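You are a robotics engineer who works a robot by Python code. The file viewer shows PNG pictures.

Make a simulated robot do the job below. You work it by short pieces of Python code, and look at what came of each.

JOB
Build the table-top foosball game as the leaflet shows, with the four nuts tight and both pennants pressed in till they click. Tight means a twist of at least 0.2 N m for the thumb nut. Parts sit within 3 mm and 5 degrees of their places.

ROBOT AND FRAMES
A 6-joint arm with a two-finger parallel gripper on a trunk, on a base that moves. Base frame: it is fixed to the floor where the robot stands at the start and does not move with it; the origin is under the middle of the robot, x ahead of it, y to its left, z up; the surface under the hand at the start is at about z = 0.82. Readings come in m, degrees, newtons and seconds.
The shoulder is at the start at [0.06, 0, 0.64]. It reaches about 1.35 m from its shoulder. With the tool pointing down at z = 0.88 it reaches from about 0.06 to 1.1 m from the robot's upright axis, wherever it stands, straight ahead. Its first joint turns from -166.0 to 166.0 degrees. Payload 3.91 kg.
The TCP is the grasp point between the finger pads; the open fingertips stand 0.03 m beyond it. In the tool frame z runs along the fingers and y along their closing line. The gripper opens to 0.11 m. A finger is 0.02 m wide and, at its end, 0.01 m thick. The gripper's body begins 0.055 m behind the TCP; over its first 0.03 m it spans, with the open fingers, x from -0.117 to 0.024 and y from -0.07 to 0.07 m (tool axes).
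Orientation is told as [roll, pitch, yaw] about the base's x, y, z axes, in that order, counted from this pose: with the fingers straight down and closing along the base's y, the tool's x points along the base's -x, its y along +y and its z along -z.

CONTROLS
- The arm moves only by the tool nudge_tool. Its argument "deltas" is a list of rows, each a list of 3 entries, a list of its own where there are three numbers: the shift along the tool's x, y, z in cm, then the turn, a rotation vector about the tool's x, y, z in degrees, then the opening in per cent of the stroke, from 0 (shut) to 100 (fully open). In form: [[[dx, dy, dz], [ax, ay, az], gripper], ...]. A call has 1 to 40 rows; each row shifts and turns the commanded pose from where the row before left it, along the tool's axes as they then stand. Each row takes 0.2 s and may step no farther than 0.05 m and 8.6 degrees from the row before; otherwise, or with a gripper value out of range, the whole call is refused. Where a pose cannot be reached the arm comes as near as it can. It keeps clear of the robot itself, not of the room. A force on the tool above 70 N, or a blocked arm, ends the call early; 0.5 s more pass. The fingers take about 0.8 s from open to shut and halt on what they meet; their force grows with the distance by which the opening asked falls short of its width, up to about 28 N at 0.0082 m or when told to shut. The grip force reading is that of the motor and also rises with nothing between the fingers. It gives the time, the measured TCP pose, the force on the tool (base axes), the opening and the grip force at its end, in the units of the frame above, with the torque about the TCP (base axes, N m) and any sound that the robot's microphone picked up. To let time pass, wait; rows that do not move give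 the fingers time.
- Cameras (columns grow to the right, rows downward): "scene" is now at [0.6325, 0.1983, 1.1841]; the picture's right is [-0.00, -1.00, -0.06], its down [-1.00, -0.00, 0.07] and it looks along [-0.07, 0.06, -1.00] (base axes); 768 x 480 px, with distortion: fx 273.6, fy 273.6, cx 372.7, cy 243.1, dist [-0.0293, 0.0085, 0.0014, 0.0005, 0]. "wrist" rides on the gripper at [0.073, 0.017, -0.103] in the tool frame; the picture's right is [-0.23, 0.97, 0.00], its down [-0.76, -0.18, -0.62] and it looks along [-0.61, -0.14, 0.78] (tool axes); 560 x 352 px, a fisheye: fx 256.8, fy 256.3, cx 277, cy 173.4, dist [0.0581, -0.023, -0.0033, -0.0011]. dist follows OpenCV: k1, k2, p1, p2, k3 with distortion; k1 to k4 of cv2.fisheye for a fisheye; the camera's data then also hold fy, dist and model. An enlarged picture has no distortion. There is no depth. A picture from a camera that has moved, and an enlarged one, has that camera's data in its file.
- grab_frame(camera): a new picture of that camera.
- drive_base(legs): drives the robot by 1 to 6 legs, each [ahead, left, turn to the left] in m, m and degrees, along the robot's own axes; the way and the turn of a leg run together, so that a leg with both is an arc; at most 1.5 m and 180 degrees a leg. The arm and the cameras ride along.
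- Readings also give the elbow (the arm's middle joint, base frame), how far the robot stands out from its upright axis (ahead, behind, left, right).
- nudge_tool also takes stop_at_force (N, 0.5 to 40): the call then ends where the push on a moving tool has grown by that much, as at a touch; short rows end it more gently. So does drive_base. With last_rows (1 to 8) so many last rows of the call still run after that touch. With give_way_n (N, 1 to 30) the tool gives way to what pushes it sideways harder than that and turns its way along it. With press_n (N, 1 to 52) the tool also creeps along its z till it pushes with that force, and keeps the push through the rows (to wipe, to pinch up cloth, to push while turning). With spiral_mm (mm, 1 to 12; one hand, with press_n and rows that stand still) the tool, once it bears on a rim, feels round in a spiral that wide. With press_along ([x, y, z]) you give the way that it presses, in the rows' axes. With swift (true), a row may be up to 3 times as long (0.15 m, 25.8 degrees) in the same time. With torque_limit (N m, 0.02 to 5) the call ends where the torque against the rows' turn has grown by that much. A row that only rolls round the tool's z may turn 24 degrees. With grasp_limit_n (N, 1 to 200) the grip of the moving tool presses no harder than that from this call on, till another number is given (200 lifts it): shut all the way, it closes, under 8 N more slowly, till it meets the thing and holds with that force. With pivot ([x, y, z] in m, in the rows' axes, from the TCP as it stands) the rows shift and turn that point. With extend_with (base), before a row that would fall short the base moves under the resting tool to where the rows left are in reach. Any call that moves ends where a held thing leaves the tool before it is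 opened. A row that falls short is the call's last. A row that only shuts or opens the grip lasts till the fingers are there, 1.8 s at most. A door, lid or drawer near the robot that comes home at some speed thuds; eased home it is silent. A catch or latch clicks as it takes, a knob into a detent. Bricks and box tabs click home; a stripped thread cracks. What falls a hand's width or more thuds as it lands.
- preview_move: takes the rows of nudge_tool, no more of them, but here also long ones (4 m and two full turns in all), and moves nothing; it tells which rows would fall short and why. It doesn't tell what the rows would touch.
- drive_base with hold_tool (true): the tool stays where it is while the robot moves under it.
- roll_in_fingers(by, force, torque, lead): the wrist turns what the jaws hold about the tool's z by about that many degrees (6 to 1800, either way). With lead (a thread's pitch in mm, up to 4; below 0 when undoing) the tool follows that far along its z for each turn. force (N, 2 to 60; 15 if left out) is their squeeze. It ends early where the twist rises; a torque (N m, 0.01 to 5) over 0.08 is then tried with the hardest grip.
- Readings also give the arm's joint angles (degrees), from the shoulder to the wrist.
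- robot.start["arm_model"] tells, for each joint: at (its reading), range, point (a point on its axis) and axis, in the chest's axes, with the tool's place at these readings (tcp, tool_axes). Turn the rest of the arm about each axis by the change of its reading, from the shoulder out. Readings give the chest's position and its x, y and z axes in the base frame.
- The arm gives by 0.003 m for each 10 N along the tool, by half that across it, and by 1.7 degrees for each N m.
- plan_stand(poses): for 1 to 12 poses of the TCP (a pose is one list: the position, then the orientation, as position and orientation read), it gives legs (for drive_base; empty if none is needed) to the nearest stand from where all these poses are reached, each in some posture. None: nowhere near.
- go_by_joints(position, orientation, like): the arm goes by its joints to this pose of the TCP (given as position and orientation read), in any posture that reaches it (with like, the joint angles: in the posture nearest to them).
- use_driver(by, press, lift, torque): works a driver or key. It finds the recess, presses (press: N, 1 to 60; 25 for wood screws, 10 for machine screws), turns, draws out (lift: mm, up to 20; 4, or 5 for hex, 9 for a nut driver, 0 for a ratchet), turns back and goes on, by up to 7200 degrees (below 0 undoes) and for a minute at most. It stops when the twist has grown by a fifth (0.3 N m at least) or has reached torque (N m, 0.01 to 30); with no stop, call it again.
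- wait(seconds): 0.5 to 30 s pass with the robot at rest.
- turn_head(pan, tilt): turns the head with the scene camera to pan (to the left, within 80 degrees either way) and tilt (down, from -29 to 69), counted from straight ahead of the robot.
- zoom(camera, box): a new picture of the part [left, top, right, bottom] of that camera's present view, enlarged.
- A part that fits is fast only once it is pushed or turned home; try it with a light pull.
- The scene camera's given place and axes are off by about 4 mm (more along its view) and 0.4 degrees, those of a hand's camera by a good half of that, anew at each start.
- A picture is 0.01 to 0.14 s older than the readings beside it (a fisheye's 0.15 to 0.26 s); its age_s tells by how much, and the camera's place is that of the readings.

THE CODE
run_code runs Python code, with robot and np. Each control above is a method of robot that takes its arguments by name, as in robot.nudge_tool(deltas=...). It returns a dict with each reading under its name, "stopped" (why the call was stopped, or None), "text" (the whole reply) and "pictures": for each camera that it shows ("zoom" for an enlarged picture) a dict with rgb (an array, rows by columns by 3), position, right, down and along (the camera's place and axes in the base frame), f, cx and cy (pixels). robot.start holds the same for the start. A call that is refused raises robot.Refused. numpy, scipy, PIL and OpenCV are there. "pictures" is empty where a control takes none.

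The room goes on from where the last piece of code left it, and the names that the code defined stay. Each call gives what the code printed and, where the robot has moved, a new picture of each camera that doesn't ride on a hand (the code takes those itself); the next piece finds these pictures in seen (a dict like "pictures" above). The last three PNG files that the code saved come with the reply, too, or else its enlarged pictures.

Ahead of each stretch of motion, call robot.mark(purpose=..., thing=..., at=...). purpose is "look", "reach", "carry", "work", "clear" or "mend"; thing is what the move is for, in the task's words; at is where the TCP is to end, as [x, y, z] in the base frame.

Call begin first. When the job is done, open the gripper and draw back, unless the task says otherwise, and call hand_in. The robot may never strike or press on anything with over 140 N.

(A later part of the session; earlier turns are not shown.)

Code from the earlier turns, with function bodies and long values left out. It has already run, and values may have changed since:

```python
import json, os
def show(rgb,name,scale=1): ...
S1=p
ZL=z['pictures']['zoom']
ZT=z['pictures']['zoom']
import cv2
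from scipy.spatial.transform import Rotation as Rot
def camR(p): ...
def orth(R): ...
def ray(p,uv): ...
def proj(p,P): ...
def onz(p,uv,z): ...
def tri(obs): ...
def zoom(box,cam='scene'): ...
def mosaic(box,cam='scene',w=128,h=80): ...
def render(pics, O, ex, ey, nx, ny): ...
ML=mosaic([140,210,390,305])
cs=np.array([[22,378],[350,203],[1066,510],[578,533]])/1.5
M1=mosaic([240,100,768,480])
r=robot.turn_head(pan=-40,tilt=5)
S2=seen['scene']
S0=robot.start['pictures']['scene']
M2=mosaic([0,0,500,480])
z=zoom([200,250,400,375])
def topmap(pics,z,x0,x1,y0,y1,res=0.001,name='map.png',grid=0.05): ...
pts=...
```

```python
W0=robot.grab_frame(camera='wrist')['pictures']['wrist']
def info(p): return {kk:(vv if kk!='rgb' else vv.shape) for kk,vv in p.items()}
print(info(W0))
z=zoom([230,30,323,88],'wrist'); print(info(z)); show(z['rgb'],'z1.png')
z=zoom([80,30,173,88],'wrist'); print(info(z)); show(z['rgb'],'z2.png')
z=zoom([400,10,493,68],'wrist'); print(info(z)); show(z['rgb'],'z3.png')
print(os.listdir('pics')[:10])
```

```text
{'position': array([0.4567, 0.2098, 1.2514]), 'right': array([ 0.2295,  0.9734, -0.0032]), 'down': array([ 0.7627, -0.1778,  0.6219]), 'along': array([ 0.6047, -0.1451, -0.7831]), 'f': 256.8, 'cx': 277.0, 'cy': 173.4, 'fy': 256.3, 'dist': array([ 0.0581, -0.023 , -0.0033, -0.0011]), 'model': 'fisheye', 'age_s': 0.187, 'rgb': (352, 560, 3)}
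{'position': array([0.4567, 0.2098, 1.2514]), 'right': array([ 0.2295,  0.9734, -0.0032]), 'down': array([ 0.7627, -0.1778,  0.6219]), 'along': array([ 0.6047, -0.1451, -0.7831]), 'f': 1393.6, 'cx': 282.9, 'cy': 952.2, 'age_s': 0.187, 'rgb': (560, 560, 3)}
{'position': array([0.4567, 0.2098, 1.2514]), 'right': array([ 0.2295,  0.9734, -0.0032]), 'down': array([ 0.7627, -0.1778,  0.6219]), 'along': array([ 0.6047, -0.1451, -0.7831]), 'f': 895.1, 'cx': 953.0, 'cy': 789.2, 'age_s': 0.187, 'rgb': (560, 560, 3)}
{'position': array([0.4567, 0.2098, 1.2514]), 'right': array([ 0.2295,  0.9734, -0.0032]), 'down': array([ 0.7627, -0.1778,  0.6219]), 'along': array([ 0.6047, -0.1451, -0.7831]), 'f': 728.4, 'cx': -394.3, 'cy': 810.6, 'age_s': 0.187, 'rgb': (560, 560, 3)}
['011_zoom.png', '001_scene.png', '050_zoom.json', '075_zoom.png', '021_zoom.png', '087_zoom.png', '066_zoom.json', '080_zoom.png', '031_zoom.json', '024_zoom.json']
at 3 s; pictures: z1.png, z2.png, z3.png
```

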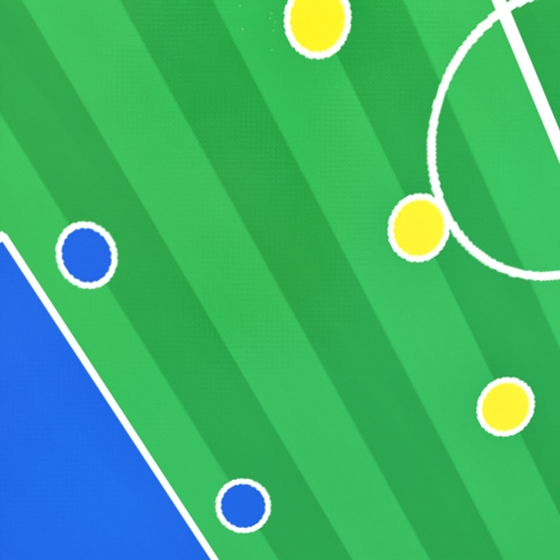

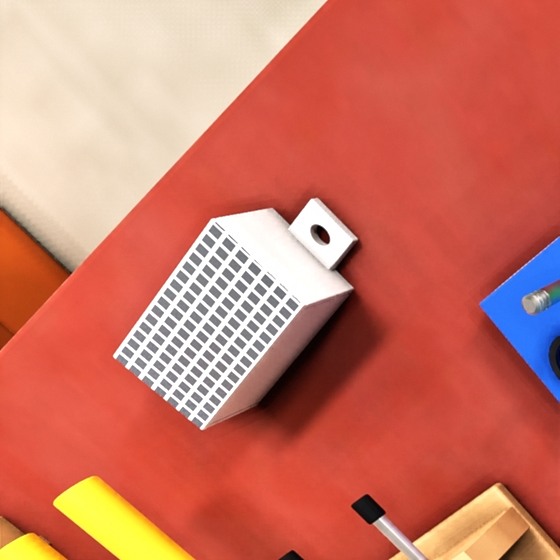

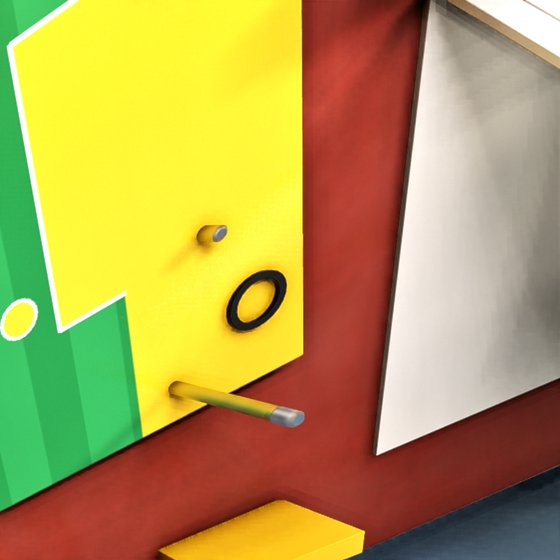

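```python
from scipy.optimize import least_squares
CAL={'scene':np.zeros(6),'wrist':np.zeros(6)}
def camof(p):
    return p.get('cam') or ('wrist' if p['rgb'].shape[1]==560 else 'scene')
def cor(p,cal=None):
    c=(cal or CAL)[camof(p)]
    R=orth(camR(p)); R2=R@Rot.from_rotvec(c[3:]).as_matrix()
    q=dict(p); q['position']=np.array(p['position'])+R@c[:3]; q['right'],q['down'],q['along']=R2.T
    return q
def zoomP(fr,P,half=0.02,mag=6):
    cam=camof(fr); q=cor(fr); uv=proj(q,P)[0]
    W,H=(768,480) if cam=='scene' else (560,352)
    if not(0<=uv[0]<W and 0<=uv[1]<H): return None
    w=W/mag;h=(H/mag if cam=='scene' else W/mag)
    x0=np.clip(uv[0]-w/2,0,W-w);y0=np.clip(uv[1]-h/2,0,H-h)
    return zoom([x0,y0,x0+w,y0+h],cam)
ZP=0.81
DOT={'Y2a':(0.522,0.406),'Y2b':(0.44,0.38),'B3a':(0.561,0.329),'B3b':(0.507,0.311),'B3c':(0.452,0.294),
'Y3a':(0.5876,0.2483),'Y3b':(0.533,0.231),'Y3c':(0.479,0.2134),'B2a':(0.600,0.1624),'B2b':(0.5185,0.1362)}
DOT={k:np.array([v[0],v[1],ZP]) for k,v in DOT.items()}
def finddot(p,name,P=None,dbg=None):
    q=cor(p); P=DOT[name] if P is None else P
    for it in range(2):
        n=200;res=0.0002
        O=P+np.array([n/2*res,n/2*res,0])
        uv=proj(q,[P+[a,b,0] for a in(-.009,.009) for b in(-.009,.009)]);h,w=p['rgb'].shape[:2]
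        if (uv<1).any() or (uv[:,0]>w-2).any() or (uv[:,1]>h-2).any(): return None
        im=render([q],O,[0,-res,0],[-res,0,0],n,n).astype(float)
        R,G,B=im[...,0],im[...,1],im[...,2]
        if name[0]=='Y': m=(R>0.8*G)&(B<0.6*G)&(G>60)
        else: m=(B>1.3*G)&(B>1.6*R)&(B>40)
        m=cv2.morphologyEx(m.astype(np.uint8),cv2.MORPH_OPEN,np.ones((3,3)))
        nn,lab,st,ce=cv2.connectedComponentsWithStats(m)
        c=[(np.hypot(*(ce[i]-n/2)),i) for i in range(1,nn) if 0.6*np.pi*(0.0068/res)**2<st[i,4]<1.4*np.pi*(0.0068/res)**2 and abs(st[i,2]-st[i,3])<0.12*st[i,2] and st[i,4]>0.72*st[i,2]*st[i,3]]
        if not c: return None
        i=min(c)[1]
        P=O+np.array([-ce[i][1]*res,-ce[i][0]*res,0])
    return proj(q,P)[0]
OBS=[] # (viewid, pic(meta), name, uv)
def adddots(vid,pics):
    got=[]
    for name in DOT:
        best=None
        for p in pics:
            if p is None: continue
            uv=proj(cor(p),DOT[name])[0];h,w=p['rgb'].shape[:2]
            if not(0<uv[0]<w and 0<uv[1]<h): continue
            if best is not None and best[0]['f']>=p['f']*0.8: continue
            uv=finddot(p,name)
            if uv is not None: best=(p,uv)
        if best: OBS.append((vid,best[0],name,best[1])); got.append(name)
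    return got
def dotpics(fr):
    return [zoomP(fr,P) for P in DOT.values()]
WD0=dotpics(W0)
print(adddots('S0',[S0])); print(adddots('S1',M1)); print(adddots('S2',M2)); print(adddots('W0',WD0))
for name in DOT:
    o=[(p,uv) for v,p,n,uv in OBS if n==name]
    if len(o)>1: print(name,tri(o))
```

```text
['Y2a', 'B3a', 'B3b', 'B3c', 'Y3a', 'Y3b', 'Y3c', 'B2a', 'B2b']
['Y2a', 'Y2b', 'B3b', 'B3c', 'Y3a', 'Y3b', 'Y3c', 'B2a']
['Y3b', 'Y3c', 'B2a', 'B2b']
['Y3c']
Y2a (array([0.5224671 , 0.40524392, 0.81259564]), [[0.1, 0.5], [-0.2, -3.0]])
B3b (array([0.50728769, 0.31192707, 0.80985756]), [[0.1, 0.4], [-0.3, -2.8]])
B3c (array([0.45262077, 0.29433045, 0.81044631]), [[0.1, 0.4], [-0.4, -2.5]])
Y3a (array([0.58779955, 0.24844189, 0.80612452]), [[0.1, 0.4], [-0.3, -3.1]])
Y3b (array([0.53359361, 0.23075855, 0.80882228]), [[-0.1, 0.1], [0.7, -4.5], [1.3, 4.4]])
Y3c (array([0.48902918, 0.21130253, 0.83403115]), [[0.7, 0.1], [36.1, -2.7], [-30.4, 5.7], [6.1, -11.0]])
B2a (array([0.59993313, 0.16216344, 0.80522681]), [[-0.0, 0.1], [1.0, -5.9], [0.9, 4.2]])
B2b (array([0.51897984, 0.13632423, 0.8073334 ]), [[0.0, -0.1], [-0.1, 0.7]])
at 3 s; pictures: 095_zoom.png, 096_zoom.png, 097_zoom.png
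```

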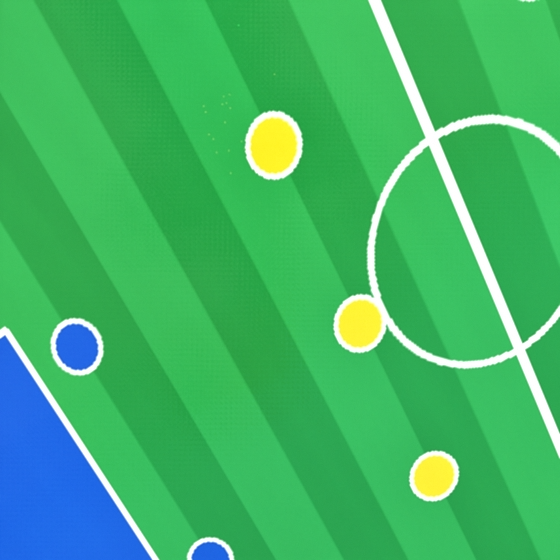

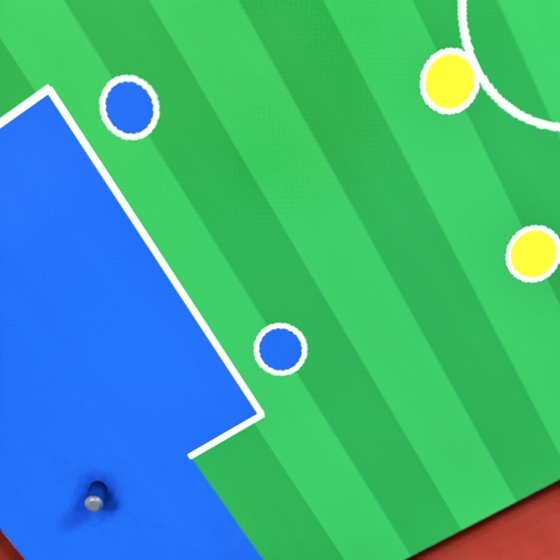

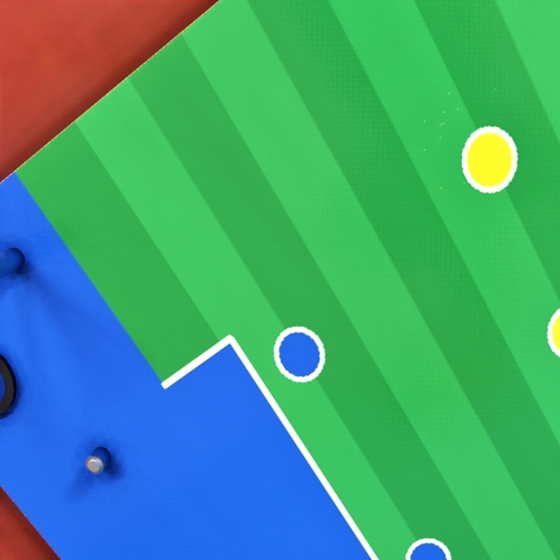

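```python
def finddot(p,name,P=None,dbg=None):
    q=cor(p); P=DOT[name] if P is None else P
    for it in range(2):
        n=280 if it==0 else 140;res=0.0002
        O=P+np.array([n/2*res,n/2*res,0])
        im=render([q],O,[0,-res,0],[-res,0,0],n,n).astype(float)
        R,G,B=im[...,0],im[...,1],im[...,2]
        if name[0]=='Y': m=(R>0.8*G)&(B<0.62*G)&(G>60)
        else: m=(B>1.3*G)&(B>1.6*R)&(B>40)
        m=cv2.morphologyEx(m.astype(np.uint8),cv2.MORPH_OPEN,np.ones((3,3)))
        nn,lab,st,ce=cv2.connectedComponentsWithStats(m)
        c=[(np.hypot(*(ce[i]-n/2)),i) for i in range(1,nn) if 0.5*np.pi*(0.0068/res)**2<st[i,4]<1.5*np.pi*(0.0068/res)**2 and abs(st[i,2]-st[i,3])<0.10*st[i,2] and 0.82*st[i,2]*st[i,3]>st[i,4]>0.73*st[i,2]*st[i,3]]
        if not c: return None
        i=min(c)[1]
        P=O+np.array([-ce[i][1]*res,-ce[i][0]*res,0])
    uv=proj(q,[P+[a,b,0] for a in(-.007,.007) for b in(-.007,.007)]);h,w=p['rgb'].shape[:2]
    if (uv<1).any() or (uv[:,0]>w-2).any() or (uv[:,1]>h-2).any(): return None
    return proj(q,P)[0]
for k in DOT: DOT[k][2]=0.825
OBS=[]
print(adddots('S0',[S0])); print(adddots('S1',M1)); print(adddots('S2',M2)); print(adddots('W0',WD0))
PTS={}
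def bundle(verbose=True,zprior=None,sp=0.0003,sr=0.05):
    global VC
    vids=sorted({o[0] for o in OBS}); names=sorted({o[2] for o in OBS})
    dn=[n for n in names if n in DOT]; on=[n for n in names if n not in DOT]
    x0=np.concatenate([CAL['scene'],CAL['wrist'],[np.mean([DOT[n][2] for n in dn])]]+[DOT[n][:2] for n in dn]+[PTS[n] for n in on]+[np.zeros(6*len(vids))])
    i1=13+2*len(dn); i2=i1+3*len(on)
    pre=[]
    for v,p,n,uv in OBS:
        R=orth(camR(p)); d=ray(p,uv)[0]@R
        pre.append((vids.index(v),0 if camof(p)=='scene' else 1,names.index(n),R,np.array(p['position']),d,max(0.6/p['f'],0.0003)))
    vi=np.array([a[0] for a in pre]);ci=np.array([a[1] for a in pre]);ni=np.array([a[2] for a in pre])
    Rn=np.array([a[3] for a in pre]);pn=np.array([a[4] for a in pre]);dd=np.array([a[5] for a in pre]);sg=np.array([a[6] for a in pre])
    def unpack(x):
        P={n:np.r_[x[13+2*i:15+2*i],x[12]] for i,n in enumerate(dn)}
        P.update({n:x[i1+3*i:i1+3*i+3] for i,n in enumerate(on)}); return P
    def res(x,raw=False):
        P=unpack(x); PP=np.array([P[n] for n in names])[ni]
        c=x[:12].reshape(2,6)[ci]+x[i2:].reshape(-1,6)[vi]
        q=np.einsum('nij,ni->nj',Rn,PP-pn)-c[:,:3]
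        q=Rot.from_rotvec(c[:,3:]).inv().apply(q)
        e=q/np.linalg.norm(q,axis=1,keepdims=True)-dd
        if raw: return np.linalg.norm(e,axis=1)*np.linalg.norm(q,axis=1)
        r=[(e/sg[:,None]).ravel(),x[:6]/np.r_[.004,.004,.007,[np.radians(.4)]*3],x[6:12]/np.r_[.0025,.0025,.004,[np.radians(.25)]*3],
           (x[i2:].reshape(-1,6)/np.r_[[sp]*3,[np.radians(sr)]*3]).ravel()]
        if zprior: r.append([(x[12]-zprior[0])/zprior[1]])
        return np.concatenate(r)
    s=least_squares(res,x0,loss='soft_l1',x_scale=0.001,f_scale=2)
    x=s.x;CAL['scene']=x[:6];CAL['wrist']=x[6:12];P=unpack(x)
    for n in dn: DOT[n]=P[n]
    for n in on: PTS[n]=P[n]
    VC={v:x[i2+6*i:i2+6*i+6] for i,v in enumerate(vids)}
    if verbose:
        sd=np.sqrt(np.diag(np.linalg.inv(s.jac.T@s.jac)))
        for i,c in enumerate(CAL): print(c,np.round(CAL[c][:3]*1e3,2),np.round(np.degrees(CAL[c][3:]),3),'sd',np.round(sd[6*i:6*i+3]*1e3,2),np.round(np.degrees(sd[6*i+3:6*i+6]),3))
        print('zpitch',round(x[12],4),round(sd[12],4),'cost',round(s.cost,1),len(OBS))
        e=res(x,True)
        for i,v in enumerate(vids): print(v,(vi==i).sum(),'max mm',np.round(e[vi==i].max()*1e3,2),np.round(VC[v][:3]*1e3,2),np.round(np.degrees(VC[v][3:]),3))
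bundle()
print({k:np.round(v,4).tolist() for k,v in DOT.items()})
show(np.zeros((8,8,3),np.uint8),'n.png')
```

```text
['B3a', 'B3b', 'B3c', 'Y3a', 'Y3b', 'Y3c', 'B2a', 'B2b']
['Y2a', 'Y2b', 'B3a', 'B3b', 'B3c', 'Y3a', 'Y3b', 'Y3c', 'B2a']
['Y3b', 'Y3c', 'B2a', 'B2b']
['Y2a', 'B3a', 'B3b', 'Y3a', 'Y3b', 'Y3c', 'B2a', 'B2b']
scene [-1.27 -0.65 -6.63] [ 0.224  0.487 -0.115] sd [0.78 3.8  1.97] [0.091 0.248 0.072]
wrist [ 0.07 -0.66  1.15] [ 0.074  0.158 -0.111] sd [1.75 2.34 1.74] [0.229 0.201 0.128]
zpitch 0.8383 0.0114 cost 2.8 29
S0 8 max mm 0.27 [ 0.1   0.11 -0.  ] [-0.02   0.019 -0.003]
S1 9 max mm 0.05 [-0.07 -0.09  0.  ] [ 0.019 -0.006 -0.003]
S2 4 max mm 0.03 [-0.04 -0.03 -0.01] [ 0.005 -0.006  0.004]
W0 8 max mm 0.09 [ 0.   -0.01  0.01] [ 0.003  0.006 -0.004]
{'Y2a': [0.5312, 0.3907, 0.8383], 'Y2b': [0.455, 0.3663, 0.8383], 'B3a': [0.5691, 0.3188, 0.8383], 'B3b': [0.5176, 0.3022, 0.8383], 'B3c': [0.4661, 0.2857, 0.8383], 'Y3a': [0.5935, 0.2426, 0.8383], 'Y3b': [0.5421, 0.2261, 0.8383], 'Y3c': [0.4906, 0.2096, 0.8383], 'B2a': [0.6046, 0.1621, 0.8383], 'B2b': [0.5285, 0.1377, 0.8383]}
at 3 s; pictures: n.png
```

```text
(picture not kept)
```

```python
from scipy.spatial.transform import Slerp
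R0=np.diag([-1.,1,-1])
def Rof(o): return Rot.from_euler('xyz',o,degrees=True).as_matrix()@R0
def Ryaw(y): return Rof([0,0,y])
def eul(R): return Rot.from_matrix(R@R0.T).as_euler('xyz',degrees=True)
ST={'r':r,'grip':100.}
MOUNT=[]
def pose():
    r=ST['r']; return np.array(r['position'],float),Rof(r['orientation'])
def brief(r):
    print('t',r['time'],'p',r['position'],'o',r['orientation'],'F',r['force'],'T',r['torque'],'w',r['grip_width'],'gf',r['grip_force'],'stop:',r['stopped'])
    extra=[l for l in r['text'].split('\n') if not l.startswith(('time','position','orientation','force:','torque','grip_','joint','elbow','robot x','stands','chest','head pan'))]
    if extra: print('  ',extra)
def mkrows(wps,p0=None,R0_=None,g0=None,v=0.045,w=8.0,blend=0.04,vend=None,acc=0.018):
    # wps: list of (pos, R or yaw, grip or None)
    if p0 is None: p0,R0_=pose()
    g0=ST['grip'] if g0 is None else g0
    Ps=[np.array(p0,float)];Rs=[R0_];Gs=[g0]
    for wp in wps:
        Ps.append(np.array(wp[0],float)); R=wp[1] if len(wp)>1 else None
        Rs.append(Rs[-1] if R is None else (Ryaw(R) if np.isscalar(R) else R))
        Gs.append(Gs[-1] if len(wp)<3 or wp[2] is None else wp[2])
    # dense polyline in (pos, quat, grip), param = cost length
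    D=[];k=v/w
    for i in range(len(Ps)-1):
        rv=Rot.from_matrix(Rs[i].T@Rs[i+1]).as_rotvec()
        L=max(np.linalg.norm(Ps[i+1]-Ps[i]),np.degrees(np.linalg.norm(rv))*k,1e-4)
        n=max(int(np.ceil(L/0.0005)),1)
        t=np.arange(n)/n if i<len(Ps)-2 else np.arange(n+1)/n
        q=(Rot.from_matrix(Rs[i])*Rot.from_rotvec(t[:,None]*rv)).as_quat()
        D.append(np.c_[Ps[i]+t[:,None]*(Ps[i+1]-Ps[i]),q,Gs[i]+t*(Gs[i+1]-Gs[i])])
    D=np.vstack(D)
    for i in range(1,len(D)):
        if D[i,3:7]@D[i-1,3:7]<0: D[i,3:7]*=-1
    hb=int(blend/0.0005)
    if hb>0 and len(wps)>1:
        C=np.vstack([np.zeros(8),np.cumsum(D,0)]);idx=np.arange(len(D));h=np.minimum(hb,np.minimum(idx,len(D)-1-idx))
        D=(C[idx+h+1]-C[idx-h])/(2*h+1)[:,None]
    Q=Rot.from_quat(D[:,3:7])
    ds=np.maximum(np.linalg.norm(np.diff(D[:,:3],axis=0),axis=1),np.degrees((Q[:-1].inv()*Q[1:]).magnitude())*k)
    s=np.r_[0,np.cumsum(ds+1e-9)];L=s[-1]
    n=1
    while True:
        i=np.arange(n)+0.5; prof=np.minimum(v,np.minimum(acc*(i+0.2),(vend or acc)*(n-i+0.2)))
        if prof.sum()>=L: break
        n+=1
    ss=np.r_[0,np.cumsum(prof)]*L/prof.sum()
    X=np.stack([np.interp(ss,s,D[:,j]) for j in range(8)],1)
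    RR=Rot.from_quat(X[:,3:7]).as_matrix()
    rows=[]
    for i in range(n):
        rows.append([(RR[i].T@(X[i+1,:3]-X[i,:3])*100).tolist(),np.degrees(Rot.from_matrix(RR[i].T@RR[i+1]).as_rotvec()).tolist(),float(np.clip(X[i+1,7],0,100))])
    return rows,(Ps[-1],Rs[-1],Gs[-1])
def run(rows,**kw):
    for i in range(0,len(rows),40):
        r=robot.nudge_tool(deltas=rows[i:i+40],**kw); ST['r']=r; ST['grip']=rows[i:i+40][-1][2]
        if r['stopped']: break
    brief(r); return r
def go(wps,purpose=None,thing=None,tail=0,kw={},**k):
    rows,(P,R,G)=mkrows(wps,**k)
    rows+=[[[0,0,0],[0,0,0],rows[-1][2]]]*tail
    if purpose: robot.mark(purpose=purpose,thing=thing,at=[round(float(a),4) for a in P])
    r=run(rows,**kw); p,Rm=pose()
    print('   rows',len(rows),'err mm',np.round((p-P)*1e3,1),'deg',np.round(np.degrees(Rot.from_matrix(Rm@R.T).as_rotvec()),2),'j',r['joint angles'])
    return r
def frames():
    s=robot.grab_frame(camera='scene')['pictures']['scene']; w=robot.grab_frame(camera='wrist')['pictures']['wrist']
    p,R=pose(); MOUNT.append((R.T@(w['position']-p),R.T@orth(camR(w))))
    return s,w
rows,_=mkrows([([0.45,0.45,1.12],52,80)])
print(len(rows)); print(robot.preview_move(deltas=rows)['text'])
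r=go([([0.45,0.45,1.12],52,80)],'reach','side wall')
S3,W3=frames(); print(info(S3)); show(W3['rgb'],'w.png',2)
```

```text
9
every row is in reach
t 6.4 p [0.4486, 0.4503, 1.1207] o [-0.3, 0.1, 51.6] F [0.0, 0.3, 0.7] T [-0.03, 0.01, 0.02] w 0.0878 gf 0.1 stop: None
   rows 9 err mm [-1.4  0.3  0.7] deg [-0.26 -0.17 -0.4 ] j [-49.4, 0.4, 0.0, 84.4, -0.3, 95.2, -2.2]
{'position': array([0.5583, 0.4928, 1.1798]), 'right': array([ 0.5991, -0.4738,  0.6454]), 'down': array([-0.6636, -0.7448,  0.0692]), 'along': array([ 0.448 , -0.4698, -0.7607]), 'f': 273.6, 'cx': 372.7, 'cy': 243.1, 'fy': 273.6, 'dist': array([-0.0293,  0.0085,  0.0014,  0.0005,  0.    ]), 'model': 'radial', 'age_s': 0.051, 'rgb': (480, 768, 3)}
at 6 s; pictures: scene, w.png
```

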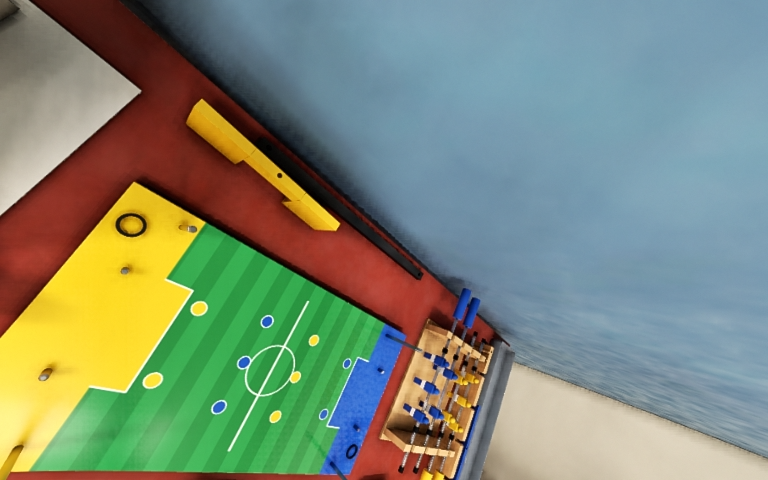

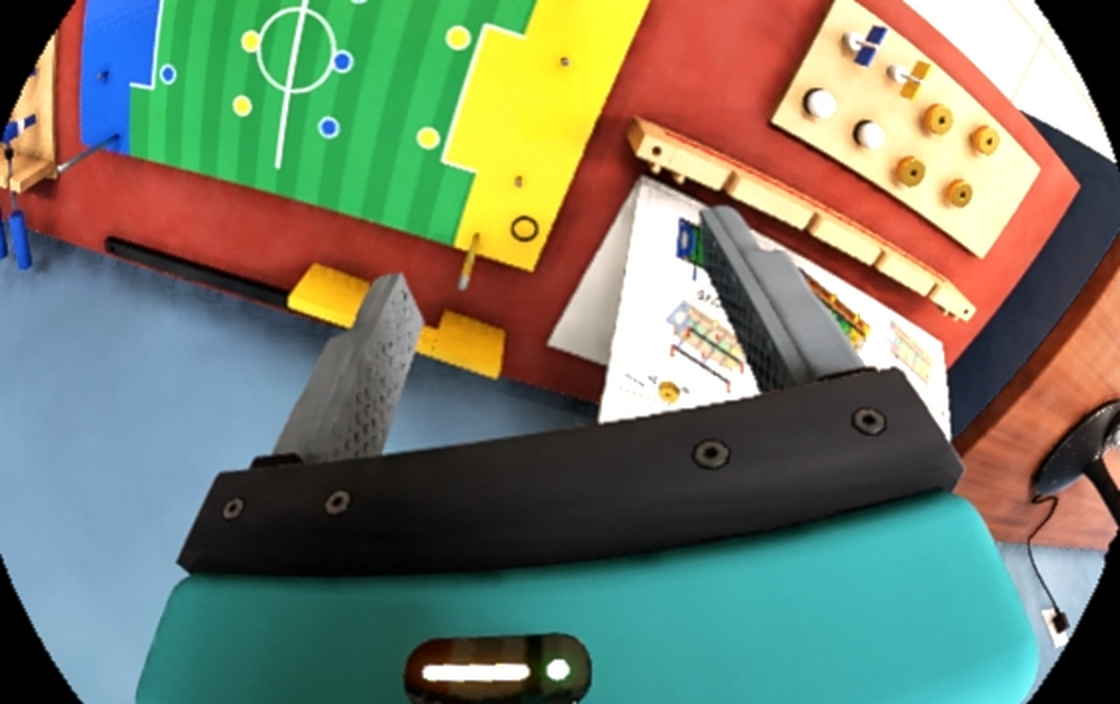

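```python
def wmosaic(box,w=93):
    out=[]
    for y in np.arange(box[1],box[3]-w*0.15,w*0.85):
        for x in np.arange(box[0],box[2]-w*0.15,w*0.85):
            x0=min(x,560-w);y0=min(y,352-w)
            out.append(zoom([x0,y0,x0+w,y0+w],'wrist'))
    return out
M3=mosaic([0,80,530,480]); MW3=wmosaic([0,0,560,230])
print(adddots('S3',M3)); print(adddots('W3',MW3))
bundle()
print({k:np.round(v,4).tolist() for k,v in DOT.items()})
def C(pics): return [cor(p) for p in pics if p is not None]
topmap(C(MW3),0.83,0.15,0.75,0.3,1.0,0.0006,'map1.png',0.05)
```

```text
['Y2a', 'Y2b', 'B3a', 'B3b', 'B3c', 'Y3a', 'Y3b', 'Y3c', 'B2a', 'B2b']
['Y2a', 'Y2b', 'B3a', 'B3b', 'B3c', 'Y3a', 'Y3b', 'Y3c', 'B2a', 'B2b']
scene [-1.09 -1.32 -5.73] [ 0.233  0.618 -0.058] sd [0.5  2.5  0.51] [0.057 0.08  0.062]
wrist [-0.19 -2.04  1.  ] [ 0.101  0.084 -0.06 ] sd [0.84 1.41 1.24] [0.175 0.098 0.08 ]
zpitch 0.8346 0.0027 cost 7.5 49
S0 8 max mm 0.24 [ 0.06  0.17 -0.02] [-0.03   0.011 -0.003]
S1 9 max mm 0.04 [-0.05 -0.11  0.01] [ 0.023 -0.005 -0.005]
S2 4 max mm 0.04 [-0.13  0.14 -0.11] [-0.022 -0.031 -0.013]
S3 10 max mm 0.05 [ 0.11 -0.21  0.1 ] [0.033 0.034 0.02 ]
W0 8 max mm 0.09 [-0.11  0.22  0.09] [-0.053 -0.01  -0.019]
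W3 10 max mm 0.18 [ 0.1  -0.26 -0.09] [0.059 0.013 0.017]
{'Y2a': [0.5311, 0.3913, 0.8346], 'Y2b': [0.4544, 0.3668, 0.8346], 'B3a': [0.5692, 0.3189, 0.8346], 'B3b': [0.5173, 0.3023, 0.8346], 'B3c': [0.4654, 0.2857, 0.8346], 'Y3a': [0.5938, 0.2422, 0.8346], 'Y3b': [0.5419, 0.2255, 0.8346], 'Y3c': [0.49, 0.2089, 0.8346], 'B2a': [0.6048, 0.161, 0.8346], 'B2b': [0.528, 0.1365, 0.8346]}
at 6 s; pictures: map1.png
```

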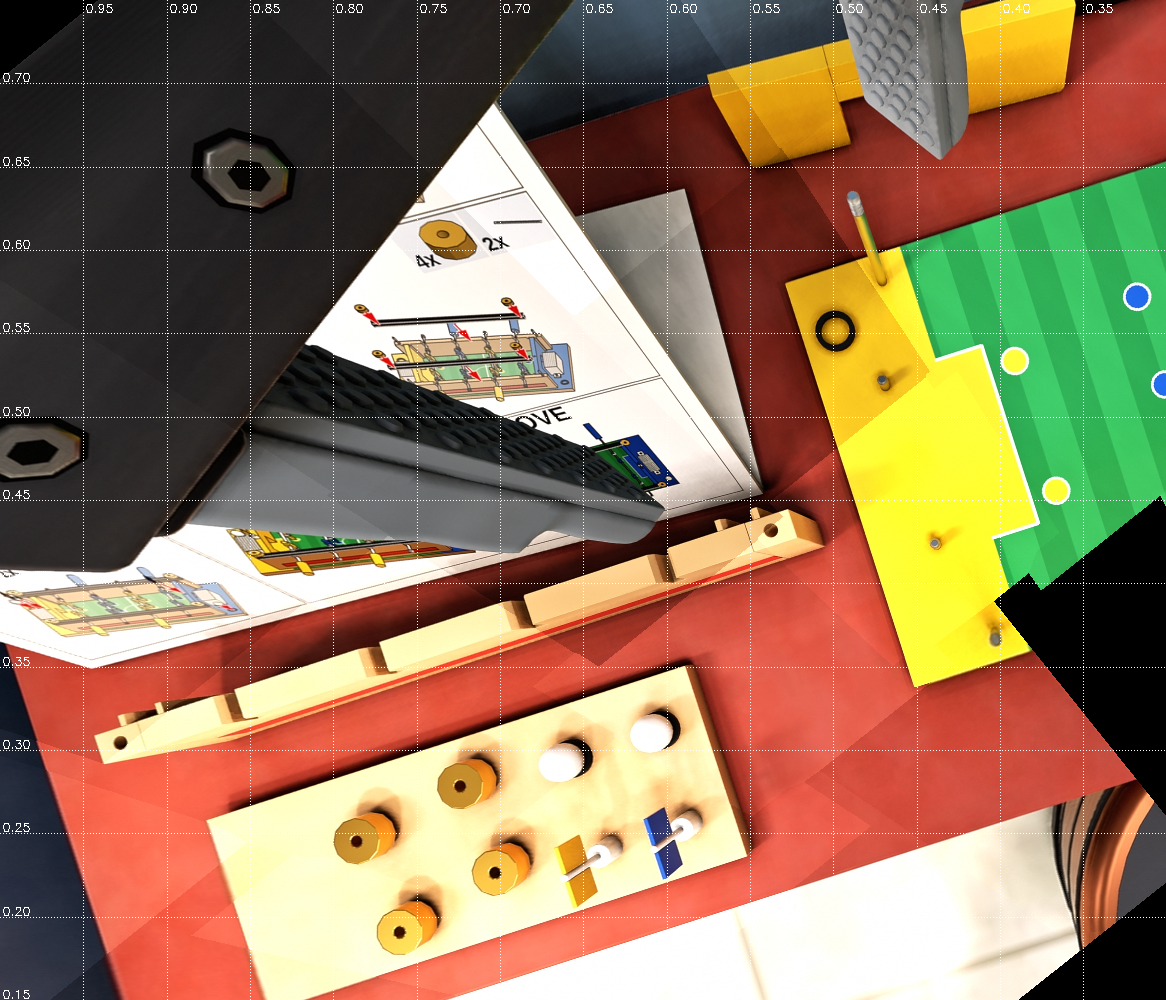

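```python
VIEWS={'S1':M1,'S2':M2,'S3':M3,'W3':MW3,'W0':[p for p in WD0 if p is not None]}
def cv_(vid):
    c=VC.get(vid,np.zeros(6))
    return [cor(p,{camof(p):CAL[camof(p)]+c}) for p in VIEWS[vid]]
def vpos(vid): return cv_(vid)[0]['position']
def mapray(vid,P):  # pseudo observation
    o=vpos(vid); d=np.array(P)-o; return o,d/np.linalg.norm(d)
def trim(obs):
    A=np.zeros((3,3));b=np.zeros(3);L=[]
    for vid,P in obs:
        o,d=mapray(vid,P);M=np.eye(3)-np.outer(d,d);A+=M;b+=M@o;L.append((o,M))
    X=np.linalg.solve(A,b)
    return X,[round(float(np.linalg.norm(M@(X-o))*1e3),2) for o,M in L]
SH={}
def sheet(pts,vids,half=0.012,n=240,name='sheet.png',yaw=0):
    # rows: points, cols: views; horizontal patches
    res=2*half/n; rows=[]; c,s=np.cos(np.radians(yaw)),np.sin(np.radians(yaw)); ex=-np.array([-s,c,0])*res; ey=-np.array([c,s,0])*res
    SH.clear(); SH.update(n=n,ex=ex,ey=ey,pts=[np.array(P,float) for P in pts],vids=vids,ims={})
    cs={v:cv_(v) for v in vids}
    for i,P in enumerate(pts):
        row=[]
        for j,v in enumerate(vids):
            im=render(cs[v],np.array(P)-n/2*(ex+ey),ex,ey,n,n).copy(); SH['ims'][i,j]=im.copy()
            im[n//2,::4]=(255,0,255); im[::4,n//2]=(255,0,255); im[0,:]=0; im[:,0]=0
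            cv2.putText(im,'%d %s'%(i,v),(3,12),0,0.4,(0,255,255),1); row.append(im)
        rows.append(np.hstack(row))
    show(np.vstack(rows),name)
def sp(x,y):
    n=SH['n'];j=int(x//n);i=int(y//n)
    return SH['vids'][j],SH['pts'][i]+(x-j*n-n/2)*SH['ex']+(y-i*n-n/2)*SH['ey']
def pick(*xy):
    X,e=trim([sp(*a) for a in xy]); print(np.round(X,4).tolist(),e); return X
def mp(vid,x,y,z): return (vid,[x,y,z])
def hole(i,j,rad,thr=0.55):
    im=SH['ims'][i,j].astype(float).sum(2);n=SH['n'];res=np.linalg.norm(SH['ex'])
    g=cv2.GaussianBlur(im,(0,0),1.2); gx=cv2.Sobel(g,6,1,0);gy=cv2.Sobel(g,6,0,1)
    th=np.linspace(0,2*np.pi,72,endpoint=False);c,s=np.cos(th),np.sin(th)
    from scipy.ndimage import map_coordinates as mc
    def sc(x,y,r):
        X=x+r*c;Y=y+r*s; v=(mc(gx,[Y,X],order=1)*c+mc(gy,[Y,X],order=1)*s)*np.sign(thr)
        return np.mean(np.sign(v)*np.sqrt(np.abs(v)))
    r0=rad/res;best=(-1e9,)
    for rr in (r0*.85,r0*.92,r0,r0*1.08,r0*1.15):
        K=np.zeros((2,2*int(rr)+5,2*int(rr)+5));m=int(rr)+2
        for a,b in zip(c,s): K[0,int(round(m+rr*b)),int(round(m+rr*a))]+=a;K[1,int(round(m+rr*b)),int(round(m+rr*a))]+=b
        mag=np.sqrt(np.hypot(gx,gy))+1e-6
        A=(cv2.filter2D(gx/mag,-1,K[0])+cv2.filter2D(gy/mag,-1,K[1]))*np.sign(thr)
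        y,x=np.unravel_index(A.argmax(),A.shape)
        if A.max()>best[0]: best=(A.max(),x,y,rr)
    from scipy.optimize import minimize
    o=minimize(lambda a:-sc(*a),best[1:],method='Nelder-Mead',options=dict(initial_simplex=np.array(best[1:])+np.vstack([np.zeros(3),np.eye(3)*1.5])))
    return (j*n+o.x[0],i*n+o.x[1]),o.x[2]*res,-o.fun
def holes(i,js,rad,sg=1):
    h=[hole(i,j,rad,sg) for j in js]; print([(np.round(a[0],1).tolist(),round(a[1]*1e3,2),round(a[2],1)) for a in h])
    if len(js)==1: return sp(*h[0][0])[1]
    return pick(*[a[0] for a in h])
hA=trim([('W3',[0.4322,0.5378,0.83]),('S1',cor(ZT)['position']+ray(cor(ZT),[808/1.5,157/1.5])[0])]);
hB=trim([('W3',[0.3045,0.928,0.83]),('S1',cor(ZT)['position']+ray(cor(ZT),[184/1.5,183/1.5])[0])]); print(hA,hB)
s1=trim([('W3',[0.631,0.488,0.83]),('S1',cor(S1)['position']+ray(cor(S1),[385,231.5])[0])]);print(s1)
s2=trim([('W3',[0.3665,0.403,0.83]),('S1',cor(S1)['position']+ray(cor(S1),[425,388.5])[0])]);print(s2)
s3=trim([('S3',cor(S3)['position']+ray(cor(S3),[418,350])[0]),('S2',cor(S2)['position']+ray(cor(S2),[159,153])[0])]);print(s3)
s4=trim([('W0',cor(W0)['position']+ray(cor(W0),[170,50])[0]),('S2',cor(S2)['position']+ray(cor(S2),[250,363.5])[0])]);print(s4)
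sheet([hA[0],hB[0],s1[0],s2[0],s3[0],s4[0]],['S1','S2','S3','W3','W0'],n=200)
```

```text
(array([0.42698833, 0.52187802, 0.87551433]), [0.39, 0.39]) (array([0.31427963, 0.86555098, 0.8761312 ]), [0.57, 0.57])
(array([0.57846666, 0.46962543, 0.91535172]), [0.01, 0.01])
(array([0.371166  , 0.40304474, 0.91148406]), [0.04, 0.04])
(array([0.68907207, 0.12237975, 0.90799331]), [0.97, 0.97])
(array([0.47949953, 0.05638231, 0.91216881]), [1.0, 1.0])
at 6 s; pictures: sheet.png
```

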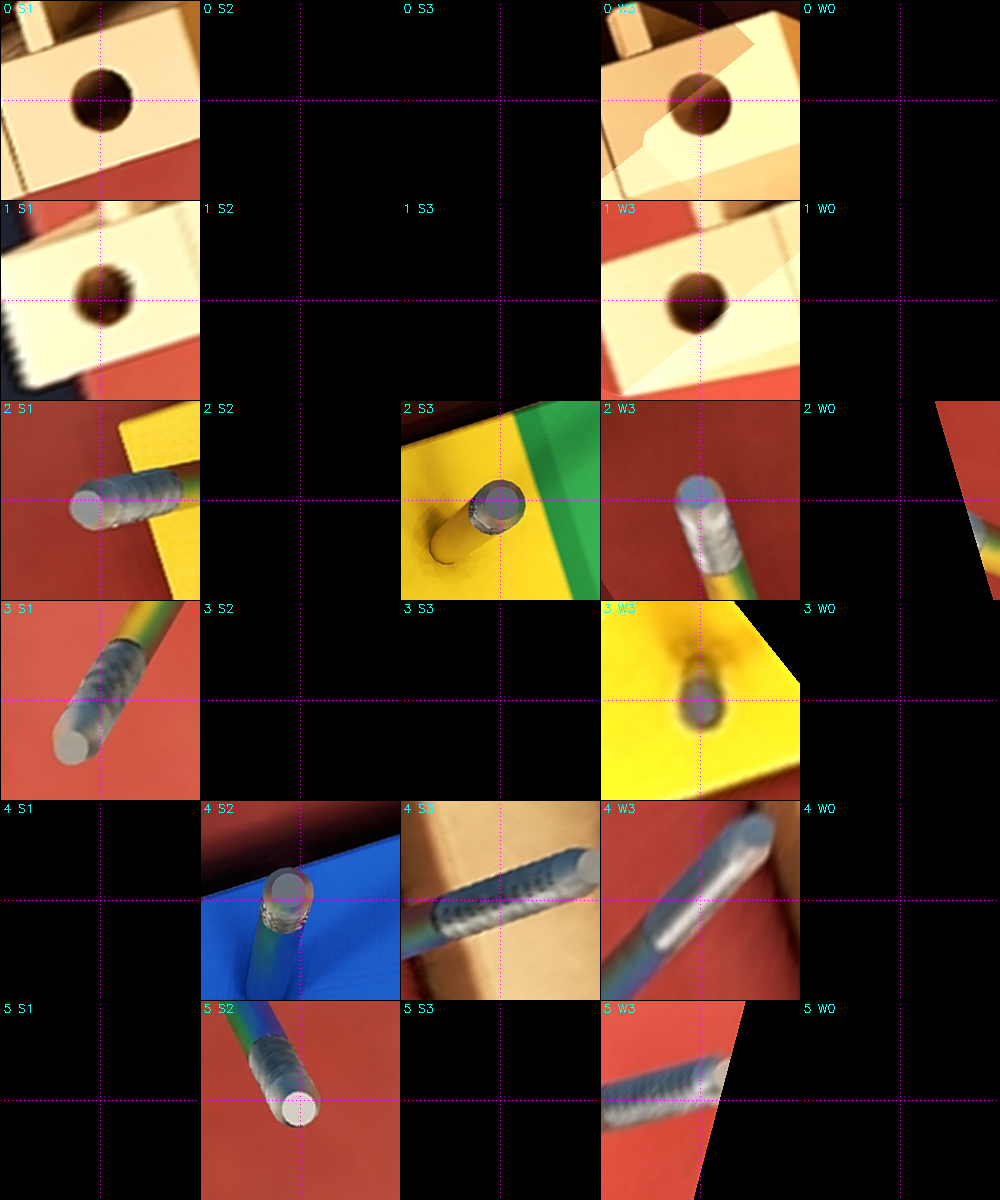

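```python
def addpt(name,*xy):
    obs=[sp(*a) for a in xy]
    for vid,P in obs:
        best=None
        for p,q in zip(VIEWS[vid],cv_(vid)):
            uv=proj(q,P)[0];h,w=p['rgb'].shape[:2];m=min(uv[0],uv[1],w-uv[0],h-uv[1])
            if best is None or m>best[0]: best=(m,p,uv)
        OBS[:]=[o for o in OBS if not(o[0]==vid and o[2]==name)]
        OBS.append((vid,best[1],name,best[2]))
    if len(obs)>1: PTS[name]=pick(*xy)
addpt('LwA',hole(0,0,.00375)[0],hole(0,3,.00375)[0]); addpt('LwB',hole(1,0,.00375)[0],hole(1,3,.00375)[0])
addpt('sYF',(86,508),(502,503),(698,493)); addpt('sYN',(71,747),(701,703)); addpt('sBF',(287,889),(593,865),(756,830))
bundle(); print({k:np.round(v,4).tolist() for k,v in PTS.items()})
print(np.linalg.norm(PTS['LwA']-PTS['LwB']),np.linalg.norm(PTS['sYF']-PTS['sBF']),np.linalg.norm(PTS['sYF']-PTS['sYN']))
print([np.round(np.linalg.norm(DOT[a]-DOT[b]),5) for a,b in [('Y2a','Y2b'),('B3a','B3c'),('Y2a','B2a'),('B3b','Y3b')]])
# elevation of left wall, seen from S1
A,B=PTS['LwA'],PTS['LwB'];u=(B-A);u[2]=0;u/=np.linalg.norm(u);nrm=np.array([u[1],-u[0],0])
im=render(cv_('S1'),B+u*0.03+nrm*0.007+[0,0,0.02],-u*0.00035,[0,0,-0.00035],1200,300)
im2=render(cv_('W3'),B+u*0.03-nrm*0.007+[0,0,0.02],-u*0.00035,[0,0,-0.00035],1200,300)
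im3=render(cv_('W3'),B+u*0.03+nrm*0.04,-u*0.00035,-nrm*0.00035,1200,220)
show(np.vstack([im,im2,im3]),'el.png')
```

```text
[0.4266, 0.5221, 0.8749] [0.07, 0.07]
[0.3137, 0.8675, 0.8749] [0.07, 0.07]
[0.5779, 0.4695, 0.9176] [0.06, 0.1, 0.14]
[0.3712, 0.403, 0.9181] [0.08, 0.08]
[0.6886, 0.1242, 0.9173] [0.12, 0.09, 0.19]
scene [-1.09 -1.27 -5.73] [ 0.235  0.616 -0.054] sd [0.43 2.34 0.47] [0.055 0.064 0.06 ]
wrist [-0.03 -1.58  1.14] [ 0.164  0.072 -0.07 ] sd [0.71 1.24 1.2 ] [0.149 0.087 0.067]
zpitch 0.8347 0.0025 cost 7.9 61
S0 8 max mm 0.23 [ 0.06  0.16 -0.02] [-0.03   0.01  -0.003]
S1 13 max mm 0.04 [-0.05 -0.13  0.02] [ 0.024 -0.006 -0.005]
S2 5 max mm 0.04 [-0.13  0.15 -0.12] [-0.024 -0.033 -0.013]
S3 12 max mm 0.05 [ 0.11 -0.19  0.1 ] [0.034 0.037 0.02 ]
W0 8 max mm 0.09 [-0.12  0.21  0.1 ] [-0.052 -0.012 -0.02 ]
W3 15 max mm 0.15 [ 0.11 -0.24 -0.09] [0.062 0.015 0.017]
{'LwA': [0.4266, 0.5223, 0.8749], 'LwB': [0.3138, 0.8674, 0.875], 'sYF': [0.5779, 0.4696, 0.9177], 'sYN': [0.3712, 0.4031, 0.918], 'sBF': [0.6885, 0.1244, 0.9174]}
0.3630894027849988 0.36250127958751116 0.21708559474123587
[np.float64(0.0806), np.float64(0.109), np.float64(0.24174), np.float64(0.08057)]
at 6 s; pictures: el.png
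```

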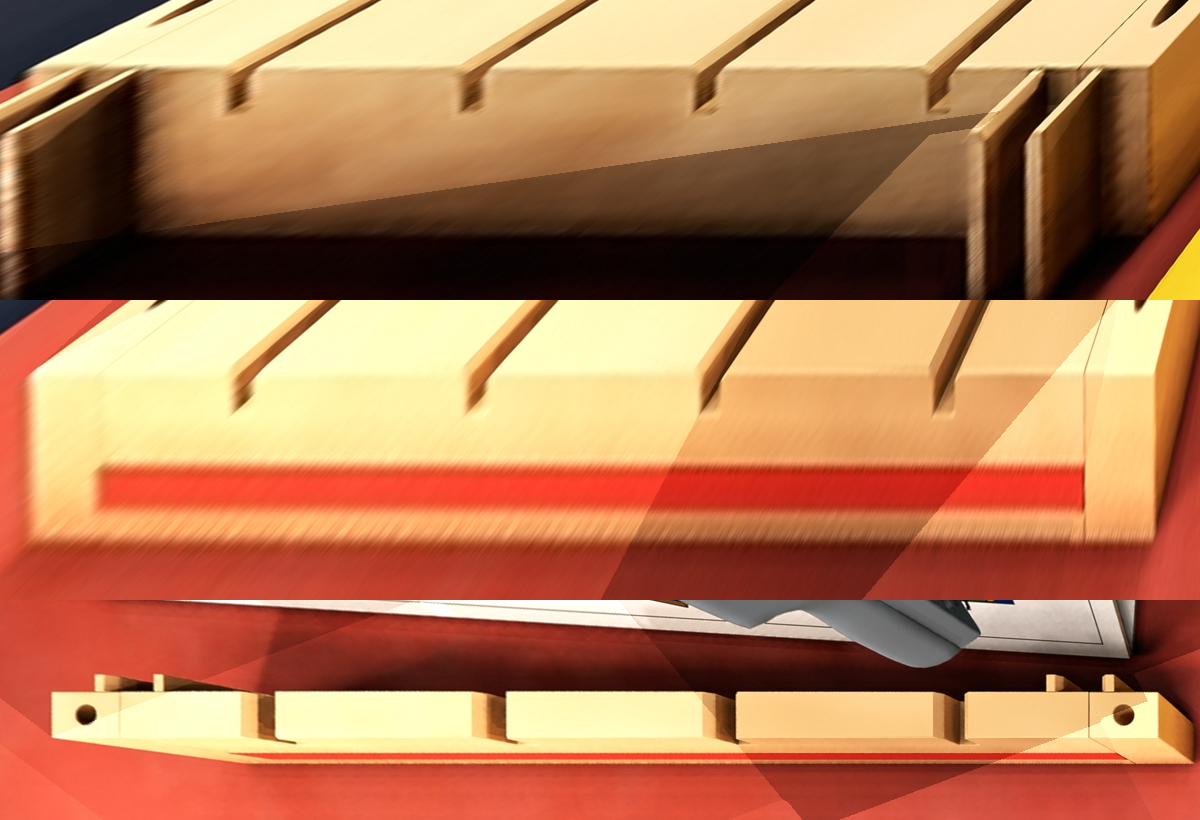

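```python
r=go([([0.378,0.665,1.10],108,50)],'reach','side wall')
S4,W4=frames(); show(W4['rgb'],'w.png',2)
```

```text
t 8.9 p [0.3772, 0.6644, 1.101] o [0.0, -0.2, 108.1] F [0.8, -0.7, -0.4] T [-0.03, 0.01, 0.04] w 0.0559 gf 0.1 stop: None
   rows 10 err mm [-0.8 -0.6  1. ] deg [0.19 0.06 0.1 ] j [-64.5, 14.4, 0.0, 69.3, 0.2, 96.0, -43.7]
at 9 s; pictures: scene, w.png
```

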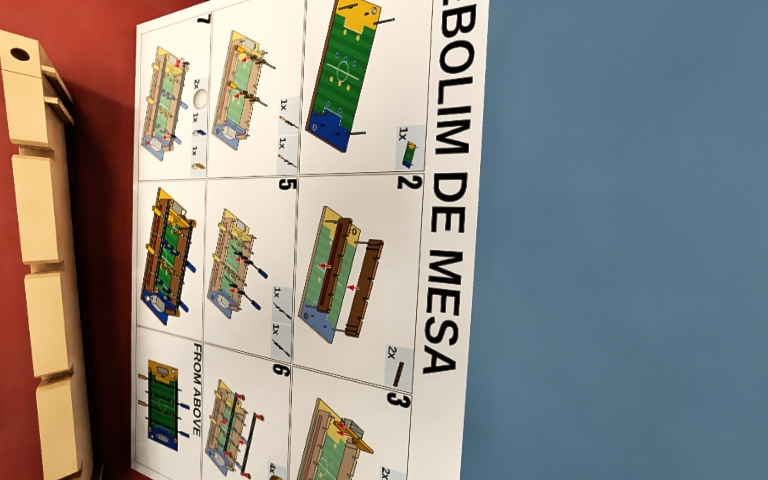

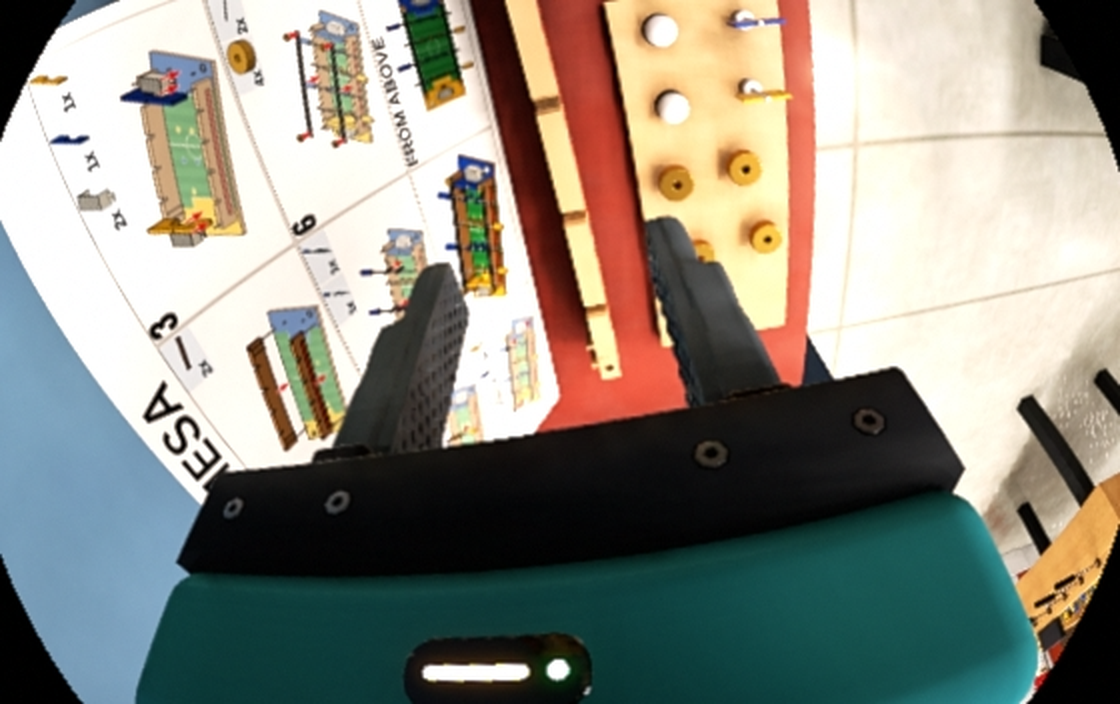

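```python
M4=mosaic([0,0,440,480]); MW4=wmosaic([0,0,460,240]); VIEWS['S4']=M4; VIEWS['W4']=MW4; VIEWS['SL']=ML
c4=cor(S4);c1=cor(ZL)
BRc=onz(cor(ZL),cs[2:],0.818); BR,BL=BRc
d=ray(cor(ZL),cs);A=np.stack([d[0],-d[1]],1); t=np.linalg.lstsq(A,BL-BR,rcond=None)[0]
TL=c1['position']+d[0]*t[0];TR=c1['position']+d[1]*t[1]
print(TL,TR,BL,BR)
def leaf(pics,u0,v0,u1,v1,w=1100):
    ex=(TR-TL);ey=(BL-TL);h=int(w*(v1-v0)*np.linalg.norm(ey)/((u1-u0)*np.linalg.norm(ex)))
    return render(pics,TL+u0*ex+v0*ey,ex*(u1-u0)/w,ey*(v1-v0)/h,w,h)
show(leaf(cv_('S4'),0.33,0.66,0.70,1.0),'l1.png')
show(leaf(cv_('S4'),0.66,0.66,1.0,1.0),'l2.png')
show(leaf(cv_('S4'),0.0,0.66,0.36,1.0),'l3.png')
```

```text
[0.49340658 0.98895583 1.0840573 ] [0.60010409 0.57999825 1.08373827] [0.34459464 0.96090705 0.818     ] [0.45195112 0.55212115 0.818     ]
at 9 s; pictures: l1.png, l2.png, l3.png
```

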